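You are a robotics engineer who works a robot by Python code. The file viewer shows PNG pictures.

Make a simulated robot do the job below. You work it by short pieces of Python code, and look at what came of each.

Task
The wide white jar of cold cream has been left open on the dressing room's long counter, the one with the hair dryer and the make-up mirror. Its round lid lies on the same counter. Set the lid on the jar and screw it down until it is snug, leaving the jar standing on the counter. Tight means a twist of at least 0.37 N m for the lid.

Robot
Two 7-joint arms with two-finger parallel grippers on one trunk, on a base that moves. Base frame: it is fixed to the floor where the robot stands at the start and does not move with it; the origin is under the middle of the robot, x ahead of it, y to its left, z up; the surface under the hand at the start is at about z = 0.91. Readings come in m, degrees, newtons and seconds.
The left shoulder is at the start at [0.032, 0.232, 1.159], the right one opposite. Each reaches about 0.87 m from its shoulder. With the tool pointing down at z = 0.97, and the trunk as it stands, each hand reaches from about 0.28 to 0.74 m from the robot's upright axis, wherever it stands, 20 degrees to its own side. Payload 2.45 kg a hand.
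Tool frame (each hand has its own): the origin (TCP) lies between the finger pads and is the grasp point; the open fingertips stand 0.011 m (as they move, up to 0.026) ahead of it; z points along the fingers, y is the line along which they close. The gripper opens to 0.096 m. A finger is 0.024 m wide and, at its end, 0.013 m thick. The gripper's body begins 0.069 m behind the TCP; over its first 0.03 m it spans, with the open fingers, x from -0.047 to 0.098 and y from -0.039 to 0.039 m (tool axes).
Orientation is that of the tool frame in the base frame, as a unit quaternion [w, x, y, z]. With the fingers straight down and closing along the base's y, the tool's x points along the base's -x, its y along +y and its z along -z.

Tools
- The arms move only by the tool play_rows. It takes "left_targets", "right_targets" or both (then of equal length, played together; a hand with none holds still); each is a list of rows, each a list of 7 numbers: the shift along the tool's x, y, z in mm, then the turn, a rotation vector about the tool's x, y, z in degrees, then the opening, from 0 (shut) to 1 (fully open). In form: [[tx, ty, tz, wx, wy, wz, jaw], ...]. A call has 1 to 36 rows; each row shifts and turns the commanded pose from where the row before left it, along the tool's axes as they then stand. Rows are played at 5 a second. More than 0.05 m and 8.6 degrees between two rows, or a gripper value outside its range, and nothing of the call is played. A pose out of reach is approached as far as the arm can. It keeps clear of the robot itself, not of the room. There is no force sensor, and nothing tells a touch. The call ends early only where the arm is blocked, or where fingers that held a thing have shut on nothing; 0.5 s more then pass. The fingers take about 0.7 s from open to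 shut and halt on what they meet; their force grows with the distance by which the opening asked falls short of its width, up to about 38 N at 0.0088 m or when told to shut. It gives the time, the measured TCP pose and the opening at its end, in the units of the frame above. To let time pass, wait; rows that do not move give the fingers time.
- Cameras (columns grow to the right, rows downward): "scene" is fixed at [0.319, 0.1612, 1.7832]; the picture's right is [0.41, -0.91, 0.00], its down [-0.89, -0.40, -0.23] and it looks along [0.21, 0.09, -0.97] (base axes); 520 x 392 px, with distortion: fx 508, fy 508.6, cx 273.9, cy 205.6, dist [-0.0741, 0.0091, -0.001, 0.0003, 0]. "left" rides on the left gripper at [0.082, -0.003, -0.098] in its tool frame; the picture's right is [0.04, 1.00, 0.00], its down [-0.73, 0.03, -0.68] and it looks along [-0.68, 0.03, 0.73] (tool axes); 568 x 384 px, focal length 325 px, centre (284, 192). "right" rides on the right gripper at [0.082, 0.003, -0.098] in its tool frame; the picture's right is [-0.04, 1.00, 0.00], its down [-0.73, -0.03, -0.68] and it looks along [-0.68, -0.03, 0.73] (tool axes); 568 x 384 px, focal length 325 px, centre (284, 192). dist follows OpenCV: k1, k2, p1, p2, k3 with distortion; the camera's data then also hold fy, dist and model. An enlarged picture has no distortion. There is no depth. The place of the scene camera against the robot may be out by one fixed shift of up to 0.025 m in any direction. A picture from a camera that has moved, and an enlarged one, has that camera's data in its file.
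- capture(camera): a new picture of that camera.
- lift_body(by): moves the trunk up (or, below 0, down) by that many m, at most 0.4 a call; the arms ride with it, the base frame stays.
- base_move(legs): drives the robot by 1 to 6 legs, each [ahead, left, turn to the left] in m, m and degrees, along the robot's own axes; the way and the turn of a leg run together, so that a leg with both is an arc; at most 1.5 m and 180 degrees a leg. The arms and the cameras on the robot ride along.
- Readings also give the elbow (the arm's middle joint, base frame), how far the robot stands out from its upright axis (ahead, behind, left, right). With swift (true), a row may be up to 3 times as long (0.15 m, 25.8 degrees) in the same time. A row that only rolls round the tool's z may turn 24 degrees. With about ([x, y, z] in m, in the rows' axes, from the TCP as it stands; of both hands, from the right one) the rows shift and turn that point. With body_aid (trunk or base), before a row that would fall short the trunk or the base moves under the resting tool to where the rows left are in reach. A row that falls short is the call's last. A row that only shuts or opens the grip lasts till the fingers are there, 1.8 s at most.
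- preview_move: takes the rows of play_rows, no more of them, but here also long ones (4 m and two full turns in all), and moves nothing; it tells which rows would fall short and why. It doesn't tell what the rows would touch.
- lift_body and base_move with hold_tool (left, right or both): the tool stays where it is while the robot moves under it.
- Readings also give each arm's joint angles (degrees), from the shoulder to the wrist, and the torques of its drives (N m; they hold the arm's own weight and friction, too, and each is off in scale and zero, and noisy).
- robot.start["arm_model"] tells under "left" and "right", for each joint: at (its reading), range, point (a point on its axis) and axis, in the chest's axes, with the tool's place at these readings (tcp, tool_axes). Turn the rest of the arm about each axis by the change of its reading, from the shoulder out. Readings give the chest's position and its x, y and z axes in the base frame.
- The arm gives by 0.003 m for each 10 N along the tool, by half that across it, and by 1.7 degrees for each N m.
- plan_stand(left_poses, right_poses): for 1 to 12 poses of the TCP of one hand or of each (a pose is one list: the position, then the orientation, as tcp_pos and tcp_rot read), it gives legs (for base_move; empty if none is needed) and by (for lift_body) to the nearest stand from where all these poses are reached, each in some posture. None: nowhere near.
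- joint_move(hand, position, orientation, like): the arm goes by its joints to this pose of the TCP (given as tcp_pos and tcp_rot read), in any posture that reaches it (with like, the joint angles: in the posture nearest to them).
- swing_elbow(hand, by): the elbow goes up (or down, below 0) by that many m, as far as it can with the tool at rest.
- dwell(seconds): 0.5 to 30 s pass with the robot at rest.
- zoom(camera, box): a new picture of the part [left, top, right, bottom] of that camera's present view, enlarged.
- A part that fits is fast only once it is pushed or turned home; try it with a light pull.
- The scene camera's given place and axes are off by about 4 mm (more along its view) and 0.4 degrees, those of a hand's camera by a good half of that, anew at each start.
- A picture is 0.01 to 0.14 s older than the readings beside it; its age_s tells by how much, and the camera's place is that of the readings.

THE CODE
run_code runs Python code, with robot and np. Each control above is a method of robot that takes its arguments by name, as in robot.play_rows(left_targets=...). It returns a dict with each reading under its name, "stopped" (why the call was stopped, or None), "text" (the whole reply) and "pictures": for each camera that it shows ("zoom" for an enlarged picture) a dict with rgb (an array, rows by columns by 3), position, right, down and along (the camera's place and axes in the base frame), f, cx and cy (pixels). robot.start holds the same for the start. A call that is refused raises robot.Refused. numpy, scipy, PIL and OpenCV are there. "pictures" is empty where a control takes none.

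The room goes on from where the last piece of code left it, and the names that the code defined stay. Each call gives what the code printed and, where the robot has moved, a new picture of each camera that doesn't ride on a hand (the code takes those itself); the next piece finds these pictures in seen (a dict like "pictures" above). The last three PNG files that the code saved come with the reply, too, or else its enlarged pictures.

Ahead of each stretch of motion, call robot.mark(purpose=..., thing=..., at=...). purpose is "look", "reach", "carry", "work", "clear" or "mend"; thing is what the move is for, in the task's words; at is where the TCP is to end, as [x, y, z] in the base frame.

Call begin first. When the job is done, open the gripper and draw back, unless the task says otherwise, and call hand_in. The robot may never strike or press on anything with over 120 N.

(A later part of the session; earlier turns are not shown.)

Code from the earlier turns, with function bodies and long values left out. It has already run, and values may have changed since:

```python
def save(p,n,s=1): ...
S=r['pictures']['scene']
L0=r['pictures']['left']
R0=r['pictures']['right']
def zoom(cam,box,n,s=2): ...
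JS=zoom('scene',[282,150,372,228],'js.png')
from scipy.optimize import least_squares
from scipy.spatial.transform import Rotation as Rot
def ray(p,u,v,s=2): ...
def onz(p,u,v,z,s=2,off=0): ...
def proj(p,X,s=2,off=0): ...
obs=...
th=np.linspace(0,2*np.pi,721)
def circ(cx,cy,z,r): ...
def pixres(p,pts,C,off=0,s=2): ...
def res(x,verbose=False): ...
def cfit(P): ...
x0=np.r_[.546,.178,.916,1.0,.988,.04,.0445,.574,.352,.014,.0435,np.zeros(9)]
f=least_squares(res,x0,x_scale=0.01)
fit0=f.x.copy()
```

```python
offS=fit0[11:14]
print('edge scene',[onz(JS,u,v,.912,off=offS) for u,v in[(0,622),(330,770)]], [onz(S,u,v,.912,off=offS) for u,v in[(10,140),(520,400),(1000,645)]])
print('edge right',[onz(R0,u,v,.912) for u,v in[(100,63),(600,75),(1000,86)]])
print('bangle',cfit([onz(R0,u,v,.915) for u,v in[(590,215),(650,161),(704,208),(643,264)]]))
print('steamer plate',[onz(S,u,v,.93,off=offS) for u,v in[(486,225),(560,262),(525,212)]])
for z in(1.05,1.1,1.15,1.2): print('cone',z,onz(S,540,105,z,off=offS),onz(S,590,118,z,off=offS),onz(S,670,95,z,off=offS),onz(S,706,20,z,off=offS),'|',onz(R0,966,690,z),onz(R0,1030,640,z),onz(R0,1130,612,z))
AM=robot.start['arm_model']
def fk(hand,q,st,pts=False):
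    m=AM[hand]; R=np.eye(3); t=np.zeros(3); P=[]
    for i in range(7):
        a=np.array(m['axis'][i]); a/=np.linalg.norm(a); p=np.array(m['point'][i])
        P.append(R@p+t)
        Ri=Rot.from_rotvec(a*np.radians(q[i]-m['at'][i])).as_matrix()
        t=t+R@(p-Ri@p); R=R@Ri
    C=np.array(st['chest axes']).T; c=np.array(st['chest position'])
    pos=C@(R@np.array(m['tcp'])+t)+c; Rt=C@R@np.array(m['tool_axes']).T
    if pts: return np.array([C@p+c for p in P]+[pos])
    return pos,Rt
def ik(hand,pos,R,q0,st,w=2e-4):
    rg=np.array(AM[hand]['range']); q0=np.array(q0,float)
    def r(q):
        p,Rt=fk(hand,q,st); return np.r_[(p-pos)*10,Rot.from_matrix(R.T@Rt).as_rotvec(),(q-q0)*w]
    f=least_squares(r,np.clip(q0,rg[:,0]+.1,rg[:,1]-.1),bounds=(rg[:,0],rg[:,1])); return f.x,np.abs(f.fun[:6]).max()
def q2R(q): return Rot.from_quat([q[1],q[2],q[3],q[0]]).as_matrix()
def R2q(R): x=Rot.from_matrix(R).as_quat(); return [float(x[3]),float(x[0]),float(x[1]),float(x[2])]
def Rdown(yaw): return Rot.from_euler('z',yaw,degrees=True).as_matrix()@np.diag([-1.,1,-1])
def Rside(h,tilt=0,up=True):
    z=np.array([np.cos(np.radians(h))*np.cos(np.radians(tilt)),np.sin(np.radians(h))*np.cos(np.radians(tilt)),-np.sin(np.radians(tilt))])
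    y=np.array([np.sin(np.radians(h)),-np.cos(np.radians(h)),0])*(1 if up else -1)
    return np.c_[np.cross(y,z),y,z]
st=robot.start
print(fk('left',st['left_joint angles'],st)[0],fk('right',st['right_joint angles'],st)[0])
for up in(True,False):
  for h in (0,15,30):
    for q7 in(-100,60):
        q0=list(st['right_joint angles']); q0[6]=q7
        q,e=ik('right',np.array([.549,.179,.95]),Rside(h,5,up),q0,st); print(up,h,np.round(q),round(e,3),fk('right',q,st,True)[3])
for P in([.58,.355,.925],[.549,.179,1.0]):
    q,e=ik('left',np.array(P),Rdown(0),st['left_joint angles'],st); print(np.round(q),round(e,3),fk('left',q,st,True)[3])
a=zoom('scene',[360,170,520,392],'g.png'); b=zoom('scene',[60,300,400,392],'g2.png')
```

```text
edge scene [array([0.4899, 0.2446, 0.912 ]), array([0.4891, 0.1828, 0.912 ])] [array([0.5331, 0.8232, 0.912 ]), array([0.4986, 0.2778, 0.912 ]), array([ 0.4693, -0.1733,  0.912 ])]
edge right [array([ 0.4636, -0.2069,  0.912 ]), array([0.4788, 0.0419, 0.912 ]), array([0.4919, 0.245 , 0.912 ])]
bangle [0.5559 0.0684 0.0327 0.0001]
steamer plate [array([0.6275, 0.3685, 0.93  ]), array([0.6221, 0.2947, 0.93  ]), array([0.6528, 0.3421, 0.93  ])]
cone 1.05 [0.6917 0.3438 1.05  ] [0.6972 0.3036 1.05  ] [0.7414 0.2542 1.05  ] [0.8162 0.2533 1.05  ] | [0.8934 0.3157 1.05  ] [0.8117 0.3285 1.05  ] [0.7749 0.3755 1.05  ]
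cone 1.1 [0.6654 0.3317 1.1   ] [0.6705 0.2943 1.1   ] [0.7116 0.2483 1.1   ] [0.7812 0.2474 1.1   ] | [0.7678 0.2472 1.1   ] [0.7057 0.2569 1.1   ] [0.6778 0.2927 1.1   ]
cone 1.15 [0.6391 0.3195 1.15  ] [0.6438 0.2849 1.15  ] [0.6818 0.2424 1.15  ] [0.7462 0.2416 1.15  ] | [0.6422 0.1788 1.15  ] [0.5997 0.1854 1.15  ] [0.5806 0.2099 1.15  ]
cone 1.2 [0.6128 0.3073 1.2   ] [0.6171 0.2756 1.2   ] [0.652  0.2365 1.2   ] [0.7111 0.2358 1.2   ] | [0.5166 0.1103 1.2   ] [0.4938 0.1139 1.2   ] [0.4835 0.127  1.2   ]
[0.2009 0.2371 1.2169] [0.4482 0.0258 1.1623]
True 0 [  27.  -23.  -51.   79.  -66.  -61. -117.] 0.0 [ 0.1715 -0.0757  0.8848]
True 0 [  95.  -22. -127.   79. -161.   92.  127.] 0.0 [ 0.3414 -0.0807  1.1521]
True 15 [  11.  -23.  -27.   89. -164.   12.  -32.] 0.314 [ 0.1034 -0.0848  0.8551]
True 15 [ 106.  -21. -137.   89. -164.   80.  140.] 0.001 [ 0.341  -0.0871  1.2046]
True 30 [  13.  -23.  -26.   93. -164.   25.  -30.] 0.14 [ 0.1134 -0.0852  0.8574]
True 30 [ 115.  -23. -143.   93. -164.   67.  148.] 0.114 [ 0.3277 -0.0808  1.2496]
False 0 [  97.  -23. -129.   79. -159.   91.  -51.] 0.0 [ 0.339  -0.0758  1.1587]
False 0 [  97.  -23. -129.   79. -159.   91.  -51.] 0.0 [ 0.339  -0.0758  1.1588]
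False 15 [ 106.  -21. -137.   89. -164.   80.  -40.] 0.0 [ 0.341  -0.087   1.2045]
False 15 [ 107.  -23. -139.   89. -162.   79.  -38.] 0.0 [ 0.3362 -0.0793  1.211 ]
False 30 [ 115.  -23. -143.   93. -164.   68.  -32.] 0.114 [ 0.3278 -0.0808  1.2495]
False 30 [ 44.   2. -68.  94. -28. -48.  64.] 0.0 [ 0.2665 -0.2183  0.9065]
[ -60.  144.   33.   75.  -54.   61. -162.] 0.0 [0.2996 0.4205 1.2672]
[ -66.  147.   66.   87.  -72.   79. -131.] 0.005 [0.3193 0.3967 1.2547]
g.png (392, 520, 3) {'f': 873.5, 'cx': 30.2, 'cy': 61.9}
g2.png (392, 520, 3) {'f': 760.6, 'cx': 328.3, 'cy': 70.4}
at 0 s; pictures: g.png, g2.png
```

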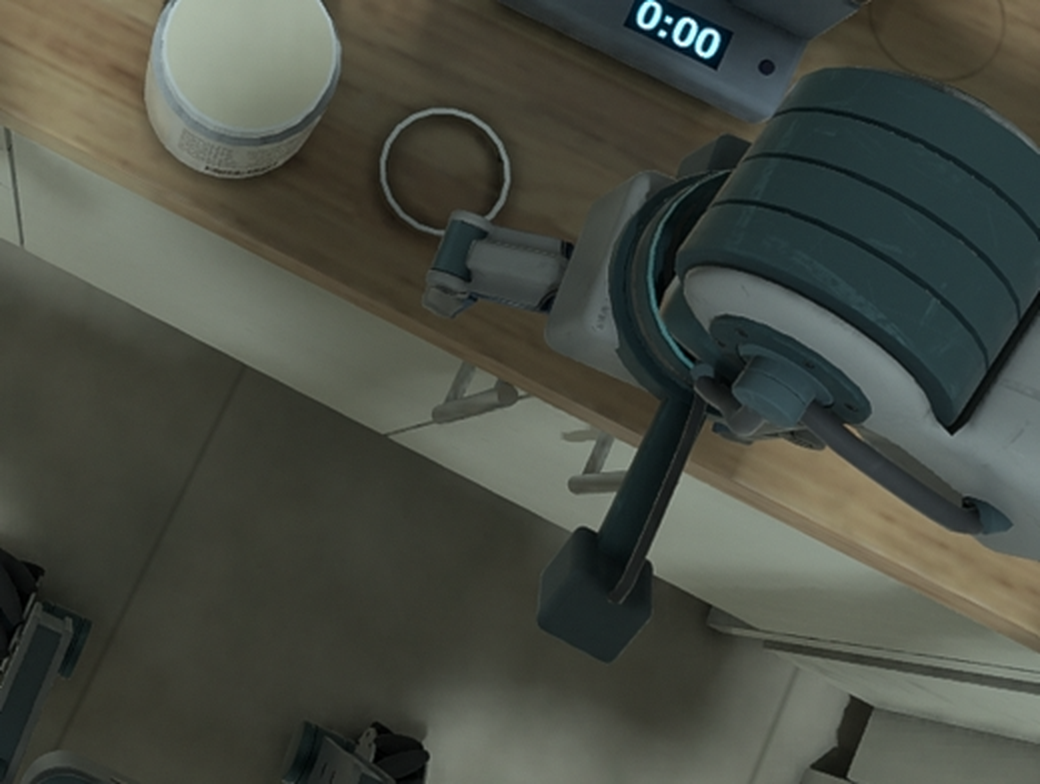

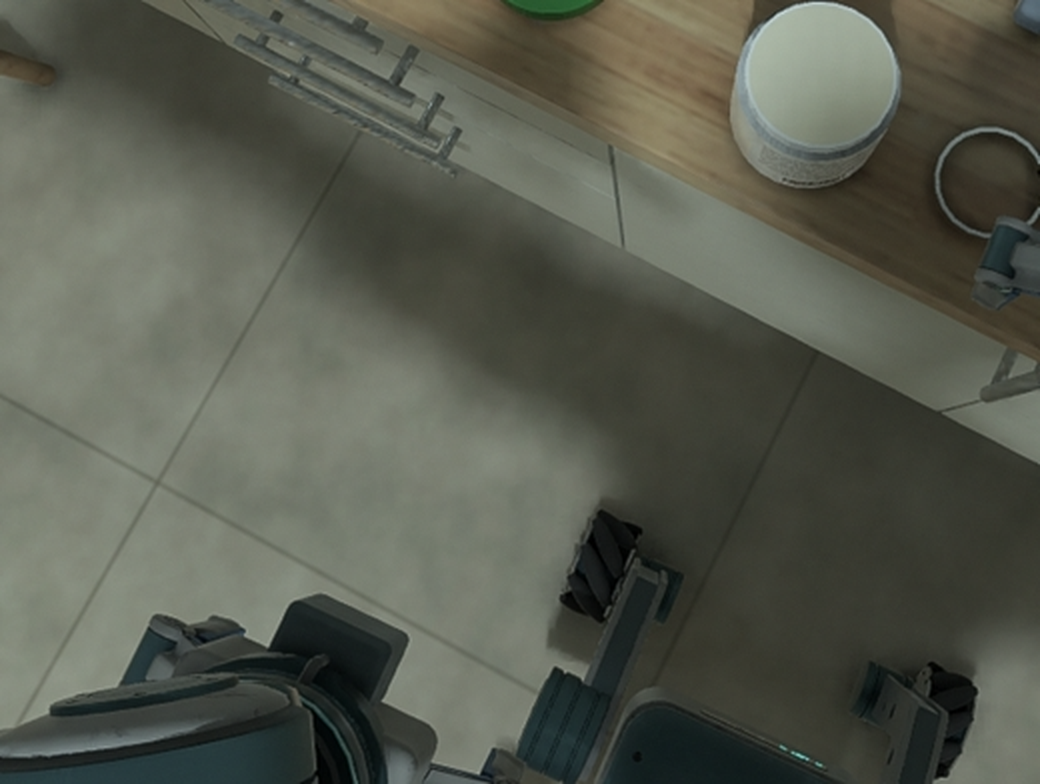

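```python
from scipy.spatial.transform import Slerp
def pose(st,h): return np.array(st[h+'_tcp_pos']),q2R(st[h+'_tcp_rot'])
def rows_from(p0,R0_,poses,jaw):
    rows=[];p,R=p0,R0_
    J=np.broadcast_to(jaw,len(poses))
    for (p1,R1),j in zip(poses,J):
        rows.append([*map(float,R.T@(p1-p)*1e3),*map(float,np.degrees(Rot.from_matrix(R.T@R1).as_rotvec())),float(j)]); p,R=p1,R1
    return rows
def ease(n):
    t=np.arange(1,n+1)/n; return 0.5*t+0.5*(3*t*t-2*t**3)
def bez(P,s):
    P=[np.array(p,float) for p in P]
    while len(P)>1: P=[a*(1-s)+b*s for a,b in zip(P,P[1:])]
    return P[0]
def path(P,Ra,Rb,n):
    sl=Slerp([0,1],Rot.from_matrix([Ra,Rb])); return [(bez(P,s),sl(min(s,1)).as_matrix()) for s in ease(n)]
JAR=np.array([.5487,.1792]); LID=np.array([.5797,.3548])
pl,Rl=pose(st,'left')
pa=np.array([.565,.355,1.0])
way=[(pa,Rdown(0)),(np.r_[LID,.926],Rdown(0)),(np.array([.56,.33,1.03]),Rdown(20)),(np.r_[JAR,1.03],Rdown(150)),(np.r_[JAR,1.0],Rdown(240)),(np.r_[JAR,1.0],Rdown(120)),(np.r_[JAR,1.0],Rdown(0)),(np.r_[JAR,1.0],Rdown(-60))]
print(robot.preview_move(left_targets=rows_from(pl,Rl,way,1))['text'])
rng=np.random.default_rng(0)
for P in([.58,.355,.925],[.549,.179,1.0]):
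  for q0 in([100,40,80,80,-70,90,-100],[60,60,60,80,-50,80,-100],[100,50,-80,80,-70,90,-100],[20,90,0,80,-70,90,-100]):
    q,e=ik('left',np.array(P),Rdown(0),q0,st); print(np.round(q),round(e,3),fk('left',q,st,True)[3])
RG=Rside(20,4); G=np.r_[JAR,.959]; PG=G-0.085*RG[:,2]
for P in(PG,G):
    q,e=ik('right',P,RG,[50,0,-70,94,-40,-48,-116],st); print(np.round(q),round(e,3),fk('right',q,st,True)[3])
qpg,e=ik('right',PG,RG,[50,0,-70,94,-40,-48,-116],st)
for s in np.linspace(0,1,11):
    q=np.array(st['right_joint angles'])*(1-s)+qpg*s; P=fk('right',q,st,True); print(round(s,1),P[-1],P[5],P[3])
print(robot.plan_stand(right_poses=[[*map(float,PG),*R2q(RG)],[*map(float,G),*R2q(RG)]])['text'])
```

```text
left hand would fall short: row 6, 8 (row 6: joint 1, 2 at its end (1 is at the shoulder); short by 0.003 m and 75.0 degrees; another posture of the arm reaches the last pose; with body_aid the robot looks for a place from which the rows are in reach)
[  60.   35.  -31.   75. -130.  114. -164.] 0.0 [0.2884 0.4167 1.0198]
[  63.   39.  -40.   75. -122.  110. -160.] 0.0 [0.2858 0.4324 1.0379]
[  92.   48.  -93.   75.  -90.   86. -154.] 0.0 [0.2834 0.4685 1.1527]
[  67.   42.  -48.   75. -116.  106. -158.] 0.0 [0.284  0.4443 1.0558]
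[  76.   29.  -54.   87. -109.  115. -131.] 0.0 [0.3347 0.3783 1.0813]
[  76.   29.  -54.   87. -109.  115. -131.] 0.0 [0.3347 0.3783 1.0813]
[  99.   35.  -90.   87.  -86.   93. -129.] 0.0 [0.3279 0.4071 1.187 ]
[  76.   29.  -54.   87. -109.  115. -131.] 0.0 [0.3347 0.3783 1.0814]
[  36.    2.  -71.  109.  -40.  -68. -118.] 0.0 [ 0.2246 -0.216   0.8733]
[  42.   -3.  -68.   91.  -37.  -58. -113.] 0.0 [ 0.2569 -0.1854  0.9017]
0.0 [0.4482 0.0258 1.1623] [0.4477 0.0257 1.3689] [ 0.3478 -0.2662  1.2911]
0.1 [0.4295 0.0974 1.1165] [0.4544 0.0367 1.3124] [ 0.3635 -0.2612  1.2467]
0.2 [0.404  0.1624 1.0943] [0.4533 0.0464 1.258 ] [ 0.3728 -0.2561  1.2005]
0.3 [0.382  0.2153 1.093 ] [0.4453 0.0549 1.2067] [ 0.3757 -0.251   1.1534]
0.4 [0.3719 0.2525 1.1053] [0.4313 0.0621 1.1594] [ 0.372  -0.246   1.1063]
0.5 [0.3779 0.2719 1.1205] [0.4122 0.0682 1.1167] [ 0.3619 -0.241   1.0602]
0.6 [0.3989 0.2734 1.1277] [0.3891 0.0729 1.0789] [ 0.3454 -0.2359  1.0159]
0.7 [0.4285 0.2589 1.1178] [0.3629 0.0765 1.0464] [ 0.323  -0.2309  0.9742]
0.8 [0.4572 0.231  1.0859] [0.3346 0.0788 1.019 ] [ 0.295  -0.2259  0.9361]
0.9 [0.4739 0.1935 1.0329] [0.3052 0.0799 0.9968] [ 0.262  -0.2209  0.9023]
1.0 [0.469  0.1502 0.9649] [0.2754 0.0798 0.9794] [ 0.2246 -0.216   0.8733]
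legs: []
by: 0.0
at 0 s; pictures: scene
```

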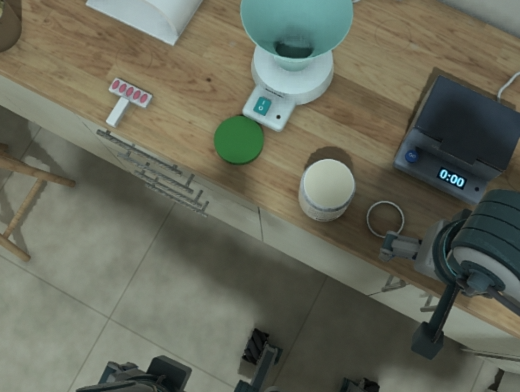

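```python
pa=np.array([.572,.355,.995])
for q0 in([92,48,-93,75,-90,86,-154],[75,45,-60,75,-105,105,-154]):
    qa,e=ik('left',pa,Rdown(-3),q0,st); print(np.round(qa),e)
    for s in np.linspace(0,1,11):
        q=np.array(st['left_joint angles'])*(1-s)+qa*s; P=fk('left',q,st,True); print(round(s,1),P[-1],P[5],P[3])
PG=G-0.095*RG[:,2]
qpg,e=ik('right',PG,RG,[50,5,-75,100,-35,-60,-116],st); print(np.round(qpg),e,PG)
for s in np.linspace(0,1,11):
    q=np.array(st['right_joint angles'])*(1-s)+qpg*s; P=fk('right',q,st,True); print(round(s,1),P[-1],P[5],P[3])
```

```text
[  98.   49.  -91.   77.  -87.   94. -156.] 1.2758272640971716e-05
0.0 [0.2009 0.2371 1.2169] [0.2006 0.2369 1.4235] [0.0231 0.4974 1.3792]
0.1 [0.238  0.2791 1.2317] [0.219  0.3123 1.4347] [0.006  0.5272 1.3359]
0.2 [0.2727 0.3261 1.231 ] [0.2383 0.3868 1.4254] [0.0021 0.5507 1.2887]
0.3 [0.3079 0.3683 1.2131] [0.264  0.4505 1.3974] [0.0121 0.5669 1.2415]
0.4 [0.3461 0.3977 1.1805] [0.2996 0.4951 1.3566] [0.035  0.5753 1.1988]
0.5 [0.3874 0.4096 1.139 ] [0.3451 0.5159 1.311 ] [0.069  0.5756 1.1644]
0.6 [0.4296 0.4045 1.0949] [0.3972 0.5121 1.2682] [0.1107 0.5681 1.1412]
0.7 [0.47   0.3878 1.0538] [0.4503 0.4869 1.234 ] [0.1564 0.5532 1.1312]
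0.8 [0.5066 0.368  1.0203] [0.4992 0.447  1.2111] [0.202  0.5318 1.135 ]
0.9 [0.54   0.3547 0.9988] [0.5401 0.4003 1.2003] [0.2434 0.505  1.1519]
1.0 [0.572 0.355 0.995] [0.5721 0.355  1.2016] [0.2775 0.4737 1.1802]
[  79.   46.  -59.   77. -105.  108. -157.] 7.0742149783222425e-06
0.0 [0.2009 0.2371 1.2169] [0.2006 0.2369 1.4235] [0.0231 0.4974 1.3792]
0.1 [0.2397 0.2812 1.2341] [0.2167 0.3069 1.4377] [0.0112 0.5276 1.336 ]
0.2 [0.2748 0.3314 1.2367] [0.234  0.3772 1.4339] [0.0101 0.5511 1.2891]
0.3 [0.3091 0.3793 1.2225] [0.2568 0.4402 1.4129] [0.0204 0.5672 1.2418]
0.4 [0.345  0.4171 1.1932] [0.2884 0.4887 1.3785] [0.0417 0.5754 1.1971]
0.5 [0.3838 0.4393 1.1533] [0.3297 0.5175 1.3367] [0.0727 0.5753 1.1581]
0.6 [0.4246 0.444  1.109 ] [0.379  0.5236 1.2941] [0.1114 0.5669 1.1273]
0.7 [0.4655 0.4327 1.0665] [0.4326 0.507  1.2564] [0.1551 0.5507 1.1068]
0.8 [0.5043 0.41   1.0308] [0.4856 0.4702 1.2275] [0.2008 0.5272 1.0974]
0.9 [0.5397 0.3822 1.0059] [0.5333 0.4176 1.2093] [0.2453 0.4971 1.0994]
1.0 [0.572 0.355 0.995] [0.5721 0.355  1.2016] [0.2857 0.4614 1.112 ]
[  40.    4.  -76.  111.  -39.  -73. -114.] 2.9539559814716908e-05 [0.4596 0.1468 0.9656]
0.0 [0.4482 0.0258 1.1623] [0.4477 0.0257 1.3689] [ 0.3478 -0.2662  1.2911]
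0.1 [0.4304 0.0967 1.1168] [0.454  0.0358 1.3128] [ 0.3627 -0.2623  1.249 ]
0.2 [0.4058 0.161  1.0943] [0.4526 0.0448 1.2586] [ 0.372  -0.2584  1.2052]
0.3 [0.3844 0.2134 1.0921] [0.4443 0.0527 1.2073] [ 0.3755 -0.2545  1.1605]
0.4 [0.3744 0.2502 1.103 ] [0.4298 0.0594 1.1598] [ 0.3731 -0.2506  1.1158]
0.5 [0.3796 0.2694 1.1168] [0.4101 0.0651 1.1168] [ 0.3649 -0.2467  1.0717]
0.6 [0.3988 0.271  1.1229] [0.386  0.0696 1.0787] [ 0.3509 -0.2428  1.029 ]
0.7 [0.4262 0.2565 1.1125] [0.3587 0.073  1.046 ] [ 0.3315 -0.2389  0.9886]
0.8 [0.4522 0.2287 1.0814] [0.3289 0.0752 1.0187] [ 0.3069 -0.235   0.951 ]
0.9 [0.4663 0.1909 1.0303] [0.2977 0.0763 0.9967] [ 0.2776 -0.2311  0.917 ]
1.0 [0.4596 0.1468 0.9656] [0.266  0.0763 0.9801] [ 0.2441 -0.2272  0.8871]
at 0 s; pictures: none, as the robot has not moved
```

```python
def show(r):
    global st
    st=r
    for k in('stopped','t','left_tcp_pos','left_tcp_rot','left_opening','left_joint angles','left_joint torques','right_tcp_pos','right_tcp_rot','right_opening','right_joint angles','right_joint torques','chest position'): print(k,r.get(k))
fl=lambda a:[float(x) for x in a]
robot.mark(purpose='reach',thing='jar of cold cream',at=fl(PG))
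r=robot.joint_move(hand='right',position=fl(PG),orientation=R2q(RG),like=fl(qpg)); show(r)
if r['stopped'] is None:
    robot.mark(purpose='reach',thing='lid',at=fl(pa))
    r=robot.joint_move(hand='left',position=fl(pa),orientation=R2q(Rdown(-3)),like=[98,49,-91,77,-87,94,-156]); show(r)
L1=robot.capture(camera='left')['pictures']['left']; save(L1,'l.png',2)
R1=robot.capture(camera='right')['pictures']['right']; save(R1,'r.png',2)
```

```text
stopped None
t 4.5
left_tcp_pos [0.2035, 0.2396, 1.2155]
left_tcp_rot [-0.001, -0.001, 1.0, -0.001]
left_opening 0.0961
left_joint angles [11.1, 126.3, 42.9, 134.1, -29.5, 93.1, -121.6]
left_joint torques [3.59, 6.81, 4.71, -6.66, 0.03, 0.06, -0.09]
right_tcp_pos [0.4602, 0.1474, 0.9626]
right_tcp_rot [-0.118, 0.721, 0.128, 0.67]
right_opening 0.096
right_joint angles [68.3, 4.9, -100.9, 110.9, -23.8, -89.0, -87.6]
right_joint torques [16.57, -1.54, 7.84, 0.93, -1.58, -0.19, -0.07]
chest position [0.0148, 0.0034, 1.1586]
stopped None
t 9.2
left_tcp_pos [0.5734, 0.3557, 0.9953]
left_tcp_rot [0.001, 0.027, 1.0, -0.002]
left_opening 0.0961
left_joint angles [97.6, 50.0, -88.7, 78.4, -88.3, 94.9, -154.6]
left_joint torques [19.26, -1.5, 9.71, -0.19, 0.03, 0.13, -0.1]
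right_tcp_pos [0.4605, 0.1472, 0.963]
right_tcp_rot [-0.118, 0.72, 0.128, 0.671]
right_opening 0.096
right_joint angles [68.6, 5.0, -100.9, 111.4, -23.7, -89.2, -87.7]
right_joint torques [15.84, -1.56, 8.05, 0.87, -1.48, -0.18, -0.1]
chest position [0.0171, 0.0025, 1.1587]
at 9 s; pictures: scene, l.png, r.png
```

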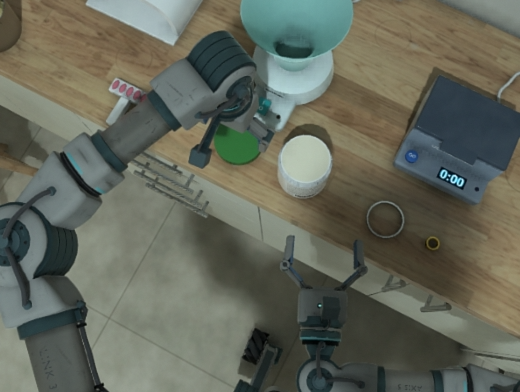

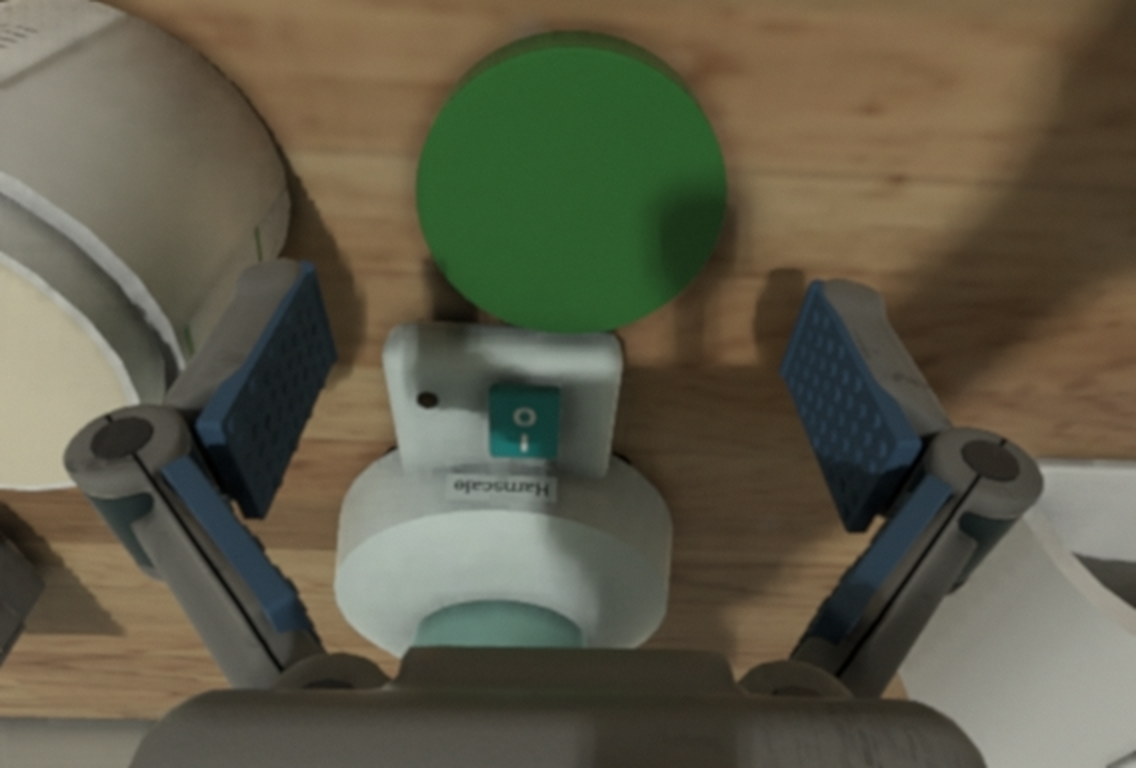

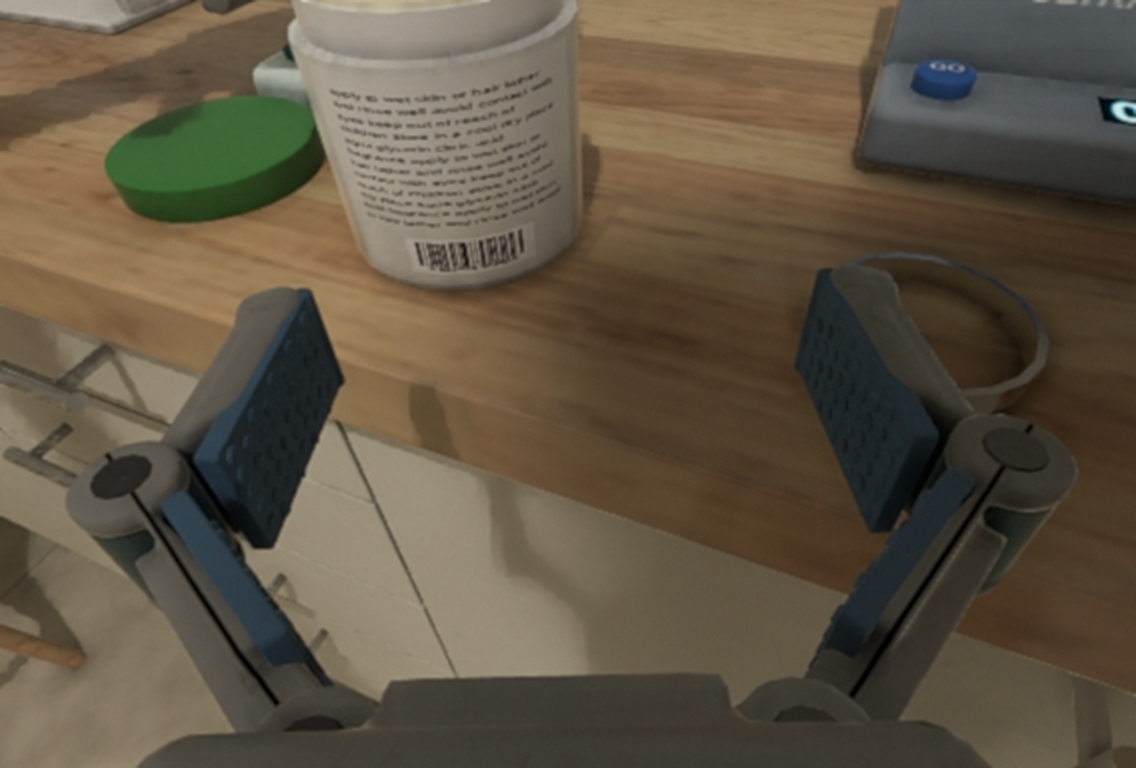

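```python
JS2=zoom('scene',[260,127,350,205],'js.png')
JR2=zoom('right',[40,0,320,170],'jr.png')
DL2=zoom('left',[170,5,400,175],'dl.png')
S1=seen['scene']
```

```text
js.png (392, 520, 3) {'f': 2545.8, 'cx': 103.5, 'cy': 394.6}
jr.png (384, 568, 3) {'f': 659.5, 'cx': 495.0, 'cy': 389.5}
dl.png (384, 568, 3) {'f': 734.4, 'cx': 281.7, 'cy': 422.4}
at 9 s; pictures: js.png, jr.png, dl.png
```

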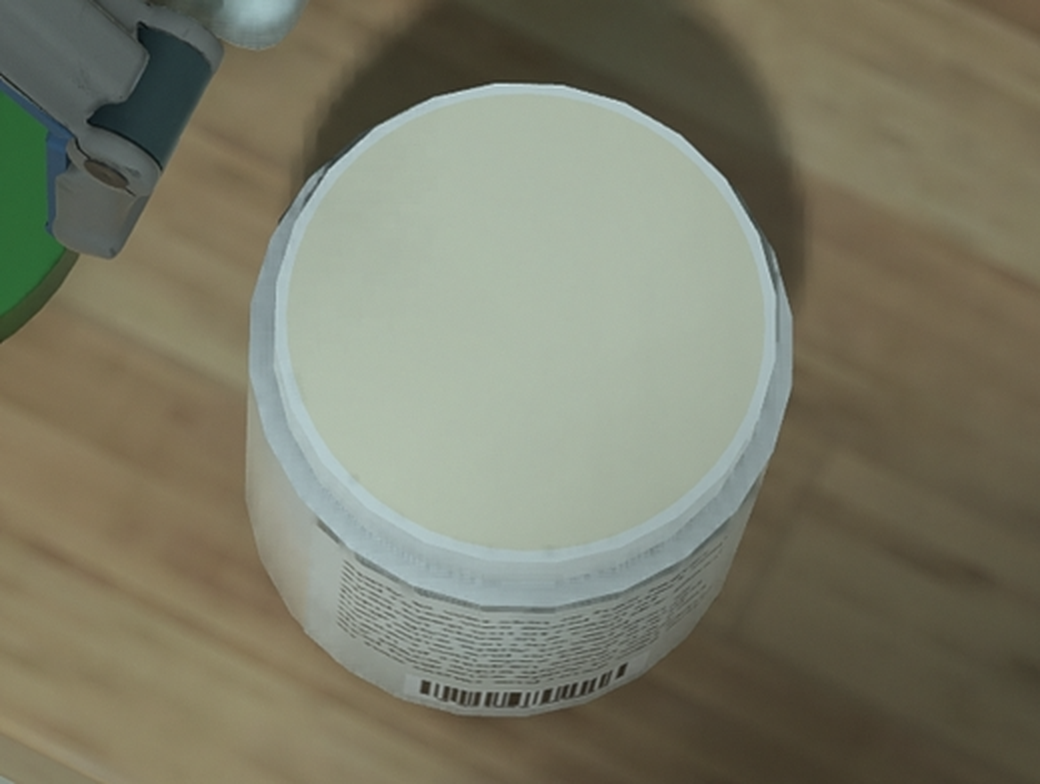

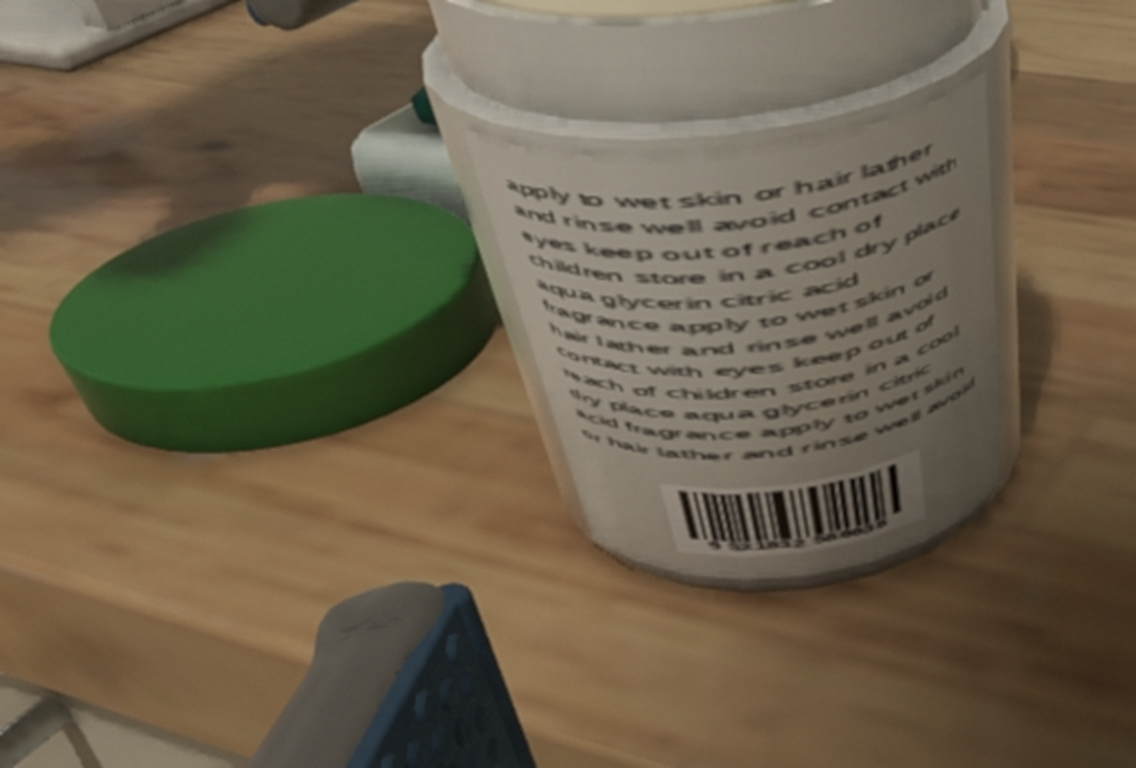

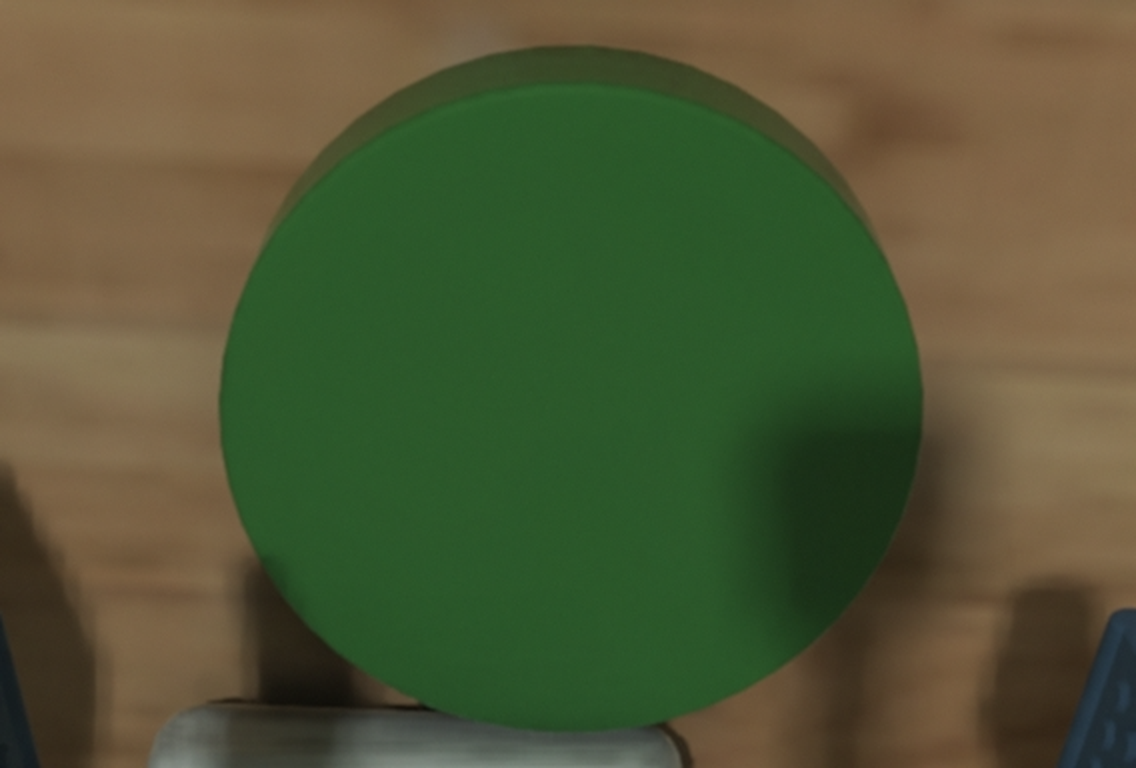

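```python
def corr(p,c):
    A=np.c_[p['right'],p['down'],p['along']]; A2=A@Rot.from_rotvec(c[3:]).as_matrix()
    q=dict(p); q['position']=p['position']+A@c[:3]; q['right'],q['down'],q['along']=A2.T; return q
O=[]
for k,L in obs.items():
    for i,(p,pts) in enumerate(L): O.append((k,i,p,pts))
O+=[('top2',0,JS2,[(498,83),(562,85),(625,102),(683,135),(729,180),(761,236),(777,297),(775,360),(756,421),(720,476),(274,305),(287,240),(323,178),(372,130),(432,99)]),
 ('bot2',0,JS2,[(246,495),(260,562),(300,628),(355,677),(420,706),(490,717),(565,708),(632,677),(690,630)]),
 ('sh2',0,JS2,[(250,310),(250,378),(792,318),(792,385),(268,243),(415,591),(485,608),(560,606),(630,584)]),
 ('top2',1,L1,[(0,252),(40,278),(90,320),(125,370),(139,403),(20,490),(65,487)]),
 ('sh2',1,L1,[(0,171),(75,215),(135,275),(175,332)]),
 ('bot2',1,L1,[(150,20),(215,70),(265,128),(288,185),(286,235)]),
 ('bot2',2,JR2,[(595,542),(640,568),(700,584),(770,589),(845,580),(920,553),(980,512),(1012,475)]),
 ('sh2',2,JR2,[(426,88),(460,111),(520,130),(600,138),(680,141),(770,131),(860,112),(935,83),(990,52)]),
 ('top2',2,JR2,[(520,14),(600,25),(690,24),(780,13)]),
 ('lt',2,JR2,[(50,330),(70,368),(130,387),(200,389),(280,376),(370,343),(440,302),(472,262),(440,208),(350,193),(260,204),(160,233),(85,280)]),
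 ('lb',2,JR2,[(110,431),(160,447),(220,451),(300,439),(380,414),(450,375),(490,333)]),
 ('lt',1,DL2,[(219,405),(235,310),(290,215),(380,135),(480,94),(570,84),(680,101),(780,150),(860,228),(905,305),(923,405),(905,510),(850,607),(770,677),(670,720),(570,731),(470,719),(370,678),(285,600),(235,505)]),
 ('lb',1,DL2,[(570,45),(480,56),(390,96),(320,155),(680,62),(770,112),(840,178)])]
# pad corners (2x pixels): tip near, tip far, root near(inner), root far ; left-of-picture / right-of-picture
PAD={1:(L0,robot.start,'left',[((314,266),(815,283)),((337,358),(781,372)),((263,516),(848,529))]),
     2:(R0,robot.start,'right',[((310,291),(820,272)),((344,380),(796,363)),((273,546),(872,530))])}
def res2(x,verbose=False):
    jx,jy,z0,zt,zs,rn,rb,lx,ly,lh,rl,kx,ky=x[:13]; C=x[13:31].reshape(3,6); pd=x[31:]
    M={'top':(jx,jy,zt,rn),'bot':(jx,jy,z0,rb),'sh':(jx,jy,zs,rb),'lt':(lx,ly,z0+lh,rl),'lb':(lx,ly,z0,rl),'top2':(kx,ky,zt,rn),'bot2':(kx,ky,z0,rb),'sh2':(kx,ky,zs,rb)}
    out=[]
    for k,i,p,pts in O:
        e=np.array(pixres(corr(p,C[i]),pts,circ(*M[k])))/[.6,1.5,1.5][i]
        if verbose: print(k,i,np.round(e,1))
        out+=list(e)
    for i,(p,s_,h,prs) in PAD.items():
        t,R=pose(s_,h); T=[(pd[0],pd[1]),(-pd[0],pd[1]),(-pd[0],pd[2])]
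        for (a,b),(tx,tz) in zip(prs,T):
            for uv,sg in((a,-1),(b,1)):
                e=(proj(corr(p,C[i]),t+R@np.array([tx,sg*pd[3],tz]))[0]-uv)/3
                if verbose: print('pad',i,np.round(e,1),end=' ')
                out+=list(e)
    return np.r_[out,C[0,:3]/.015,C[0,3:]/.007,C[1:,:3].ravel()/.0025,C[1:,3:].ravel()/.004,(pd-[.011,.011,-.026,.048])/[.001,.001,.005,.0005]]
x0=np.r_[fit0[:11],.567,.225,np.zeros(18),.011,.011,-.026,.048]
A=np.c_[S['right'],S['down'],S['along']]; x0[13:16]=A.T@offS
f=least_squares(res2,x0,x_scale=0.01); F=f.x; res2(F,True); print(); print(F[:13]); print(F[13:31].reshape(3,6)); print(F[31:])
print('sd',np.sqrt(np.diag(np.linalg.inv(f.jac.T@f.jac)))[:13])
CC=F[13:31].reshape(3,6)
```

```text
top 0 [-0.5 -0.3  0.4  0.1  0.9  0.9  0.2 -0.3 -0.3 -0.   0.3 -0.1 -0.3 -0.1  0.1 -0.1]
top 1 [ 0.3  0.7  1.3  1.6  0.9  0.3 -0.1 -0.2 -0.3 -0.1  0.6  0.   0.4 -0.1  0.1]
top 2 [ 0.1 -0.1  0.5  1.   1.4  0.5 -0.5  0.1  0.2 -0.2 -0.5  0.1 -0.3  0.  -0.4  0.4]
bot 0 [ 0.  -0.5 -0.5  0.1  0.  -0.1 -0.   0. ]
bot 1 [-1.2 -0.8  0.1  0.7 -1.  -0.6 -0.1 -0. ]
bot 2 [-0.3 -0.4 -0.8 -0.9  0.   0.2  0.   0.6  1.5]
sh 0 [-0.3 -0.1  0.   0.2  0.5  1.  -0.3  0.2  1.   1.   0.6  0.6]
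sh 1 [ 0.3  0.5 -0.1  0.2  0.   0.1  0.3  0.2  0.1]
sh 2 [ 0.6  1.1  0.1  0.7  0.2 -0.1  0.3  0.1 -0.9]
lt 0 [-0.4 -0.8 -0.5  0.5 -0.1  0.  -0.1 -0.  -0.4 -0.1  0.2  0.1  0.8 -0.1 -0.7 -1.4 -1.2]
lt 1 [-0.5 -0.6 -0.3 -0.6 -0.3  0.1  0.8  0.7  0.5  0.7  0.8  0.6  0.8  0.2 -0.3]
lt 2 [-0.   0.9  0.9  0.4  0.2  0.5  0.9  1.8  0.7  0.5]
lb 0 [ 0.3  0.8  0.7  0.5 -0.  -0.2 -0.4]
lb 1 [ 1.1  1.  -0.  -0.4 -0.4  1.   0.4  0. ]
lb 2 [-0.2 -0.   0.4  0.3  0.4  0.5]
top2 0 [ 0.  -0.   0.2  0.3  0.4  0.2  0.1 -0.4 -0.7 -1.  -0.3  0.1 -0.3 -0.1 -0.3]
bot2 0 [ 0.3  0.9  0.7  0.6 -0.1 -0.5 -0.8 -1.4 -0.7]
sh2 0 [ 0.2  0.1  0.1  0.1  0.6  1.1  0.5 -0.3 -1.4]
top2 1 [-0.8  0.5  1.9 -0.9 -0.4 -0.6 -1.7]
sh2 1 [-1.2  2.3 -1.4  0.1]
bot2 1 [ 2.  -2.8 -1.3 -0.8 -0.5]
bot2 2 [-1.2 -1.4 -1.2 -0.4  0.2 -0.5 -1.1  0.8]
sh2 2 [ 2.3 -0.  -0.4 -1.2  0.4  0.1  0.2 -0.7  1.4]
top2 2 [-2.5  0.   1.1  1.2]
lt 2 [-1.3  0.1  0.7  1.2  0.8 -1.2 -1.4 -1.4  0.2  1.2  0.7  1.  -1.2]
lb 2 [0.5 0.9 1.6 1.  0.9 0.5 0.5]
lt 1 [-0.9 -0.5 -1.2 -0.1  0.  -0.3 -0.7 -1.1 -1.2  0.4  0.4  0.3  0.6  0.6  0.1 -1.1 -0.6  0.5 -0.2 -0.9]
lb 1 [ 0.9  1.2  0.3 -0.6  1.1 -0.8 -0.3]
pad 1 [-1.2 -0.5] pad 1 [-0.3 -0.5] pad 1 [-1.  -1.6] pad 1 [ 1.  -1.9] pad 1 [1.4 0.5] pad 1 [-1.1  0.5] pad 2 [0.4 0.1] pad 2 [1.3 0.3] pad 2 [-0.3 -0.9] pad 2 [ 1.4 -0.2] pad 2 [1.8 0.3] pad 2 [-0.8  0.6] 
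[0.55   0.181  0.911  0.9974 0.9848 0.0399 0.0436 0.5812 0.3565 0.0134 0.0437 0.5722 0.2297]
[[-0.0077 -0.0048  0.0212 -0.0076 -0.0029 -0.0004]
 [ 0.0022  0.0004  0.0001 -0.002   0.0017 -0.0006]
 [ 0.0006  0.0002  0.0042  0.0058  0.0002  0.0056]]
[ 0.011   0.0083 -0.0338  0.0483]
sd [0.0006 0.0002 0.0006 0.0006 0.0006 0.0001 0.0001 0.0006 0.0002 0.0002 0.0001 0.0006 0.0002]
at 9 s; pictures: none, as the robot has not moved
```

```python
JAR0=F[:2].copy(); JAR1=F[11:13].copy(); LID=F[7:9].copy(); Z0=F[2]
sm=lambda t:(lambda u:3*u*u-2*u**3)(np.clip(t,0,1))
pr,Rr=pose(st,'right'); G1=np.r_[JAR1,.960]
a=np.array([np.cos(np.radians(20)),np.sin(np.radians(20)),0]); d=G1-pr; da=a*(d@a); dl=d-da
sl=Slerp([0,1],Rot.from_matrix([Rr,RG]))
P=[(pr+da*s+dl*sm(s/.52),sl(min(1,s*2)).as_matrix()) for s in ease(11)]
robot.mark(purpose='reach',thing='jar of cold cream',at=fl(G1))
r=robot.play_rows(right_targets=rows_from(pr,Rr,P,1)); show(r); print(G1, r['pictures'].keys())
R2=robot.capture(camera='right')['pictures']['right']; save(R2,'r.png',2)
Z=zoom('scene',[230,110,390,270],'zs.png')
```

```text
stopped None
t 12.5
left_tcp_pos [0.5735, 0.3557, 0.9952]
left_tcp_rot [0.0, 0.027, 1.0, -0.002]
left_opening 0.0961
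left_joint angles [97.5, 50.0, -88.8, 78.4, -88.3, 94.7, -154.5]
left_joint torques [19.28, -0.88, 9.81, 0.05, 0.0, 0.06, -0.09]
right_tcp_pos [0.5711, 0.2279, 0.9629]
right_tcp_rot [-0.118, 0.721, 0.128, 0.671]
right_opening 0.096
right_joint angles [71.3, -7.3, -96.5, 79.8, -19.4, -69.3, -84.0]
right_joint torques [18.65, -3.15, 8.12, -0.29, -1.37, -0.3, -0.15]
chest position [0.0166, 0.0047, 1.1594]
[0.5722 0.2297 0.96  ] dict_keys([])
zs.png (392, 520, 3) {'f': 1238.0, 'cx': 171.2, 'cy': 233.8}
at 13 s; pictures: scene, r.png, zs.png
```

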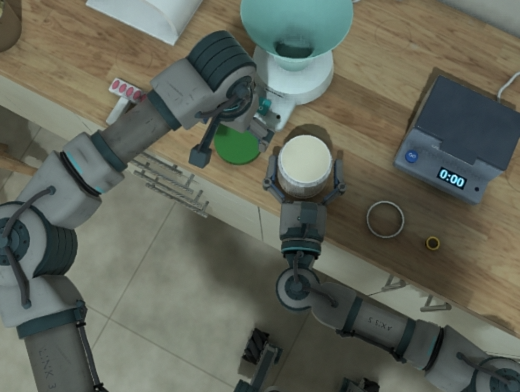

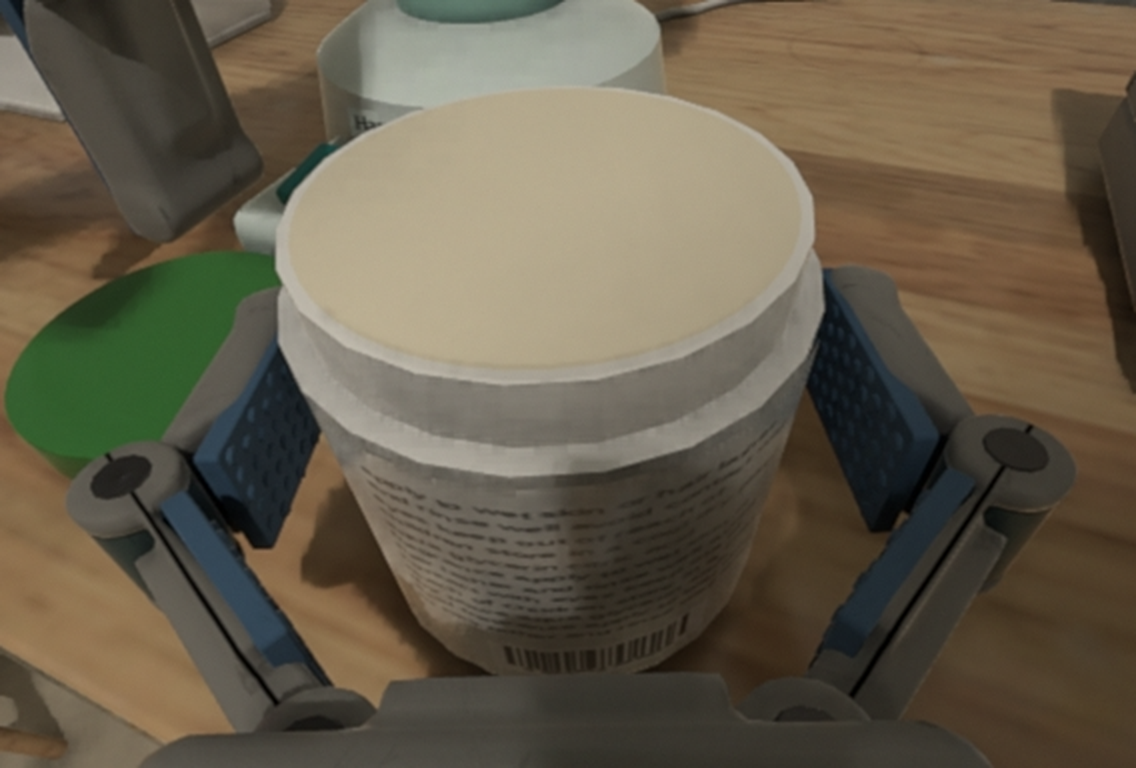

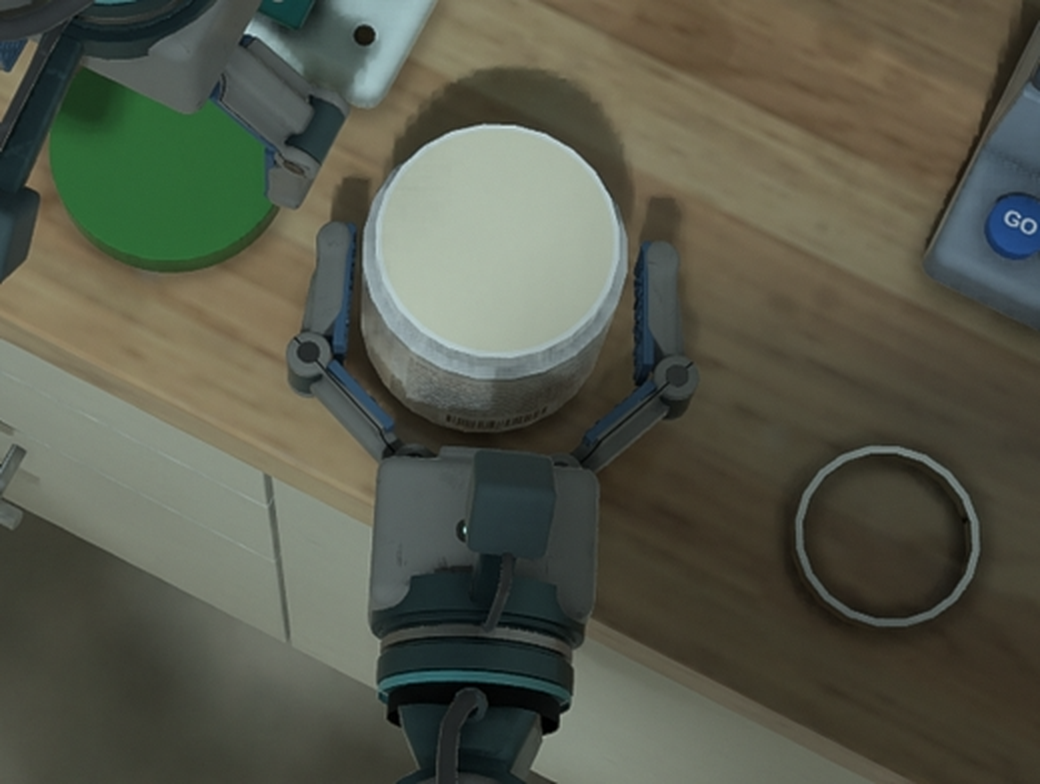

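```python
cR=(PG+(G1-pr),RG.copy())   # commanded pose, right
g=cR[0]+np.array([0.0005,0.0012,-0.004])
robot.mark(purpose='reach',thing='jar of cold cream',at=fl(g))
r=robot.play_rows(right_targets=rows_from(*cR,[(g,RG),(g,RG)],[1,0])); show(r); cR=(g,RG)
if r['stopped'] is None and 0.08<r['right_opening']<0.09:
    e=np.r_[JAR0,g[2]]
    P=[(g+(e-g)*sm((i-.5)/6)+np.array([0,0,h]),RG) for i,h in zip(range(1,9),[.004,.007,.007,.007,.006,.004,.0015,-.0005])]
    robot.mark(purpose='mend',thing='jar of cold cream',at=fl(e))
    r=robot.play_rows(right_targets=rows_from(*cR,P,0)); show(r); cR=P[-1]; print(cR[0])
R2=robot.capture(camera='right')['pictures']['right']; save(R2,'r.png',2)
JS3=zoom('scene',[282,150,372,228],'js.png')
```

```text
stopped None
t 13.7
left_tcp_pos [0.5734, 0.3559, 0.995]
left_tcp_rot [0.0, 0.027, 1.0, -0.002]
left_opening 0.0961
left_joint angles [97.5, 50.0, -88.8, 78.4, -88.3, 94.7, -154.6]
left_joint torques [19.28, -1.42, 9.73, -0.01, 0.0, 0.06, -0.09]
right_tcp_pos [0.5722, 0.231, 0.9582]
right_tcp_rot [-0.118, 0.72, 0.129, 0.671]
right_opening 0.0865
right_joint angles [70.9, -7.8, -96.6, 78.7, -19.8, -68.9, -83.6]
right_joint torques [16.45, -2.8, 6.8, -0.46, -1.0, -0.4, -0.1]
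chest position [0.0164, 0.0048, 1.1594]
stopped None
t 15.5
left_tcp_pos [0.5717, 0.3556, 0.9949]
left_tcp_rot [0.0, 0.027, 1.0, -0.002]
left_opening 0.0961
left_joint angles [97.5, 50.1, -88.8, 78.5, -88.3, 94.7, -154.6]
left_joint torques [19.06, -0.53, 9.81, -0.15, -0.02, 0.03, -0.09]
right_tcp_pos [0.551, 0.1794, 0.9594]
right_tcp_rot [-0.119, 0.719, 0.129, 0.673]
right_opening 0.0865
right_joint angles [70.3, 1.0, -97.3, 92.5, -21.4, -74.0, -84.7]
right_joint torques [19.21, -2.37, 9.7, 0.84, -2.01, -0.41, -0.15]
chest position [0.0168, 0.0039, 1.1591]
[0.55   0.181  0.9581]
js.png (392, 520, 3) {'f': 2545.8, 'cx': -7.1, 'cy': 279.2}
at 16 s; pictures: scene, r.png, js.png
```

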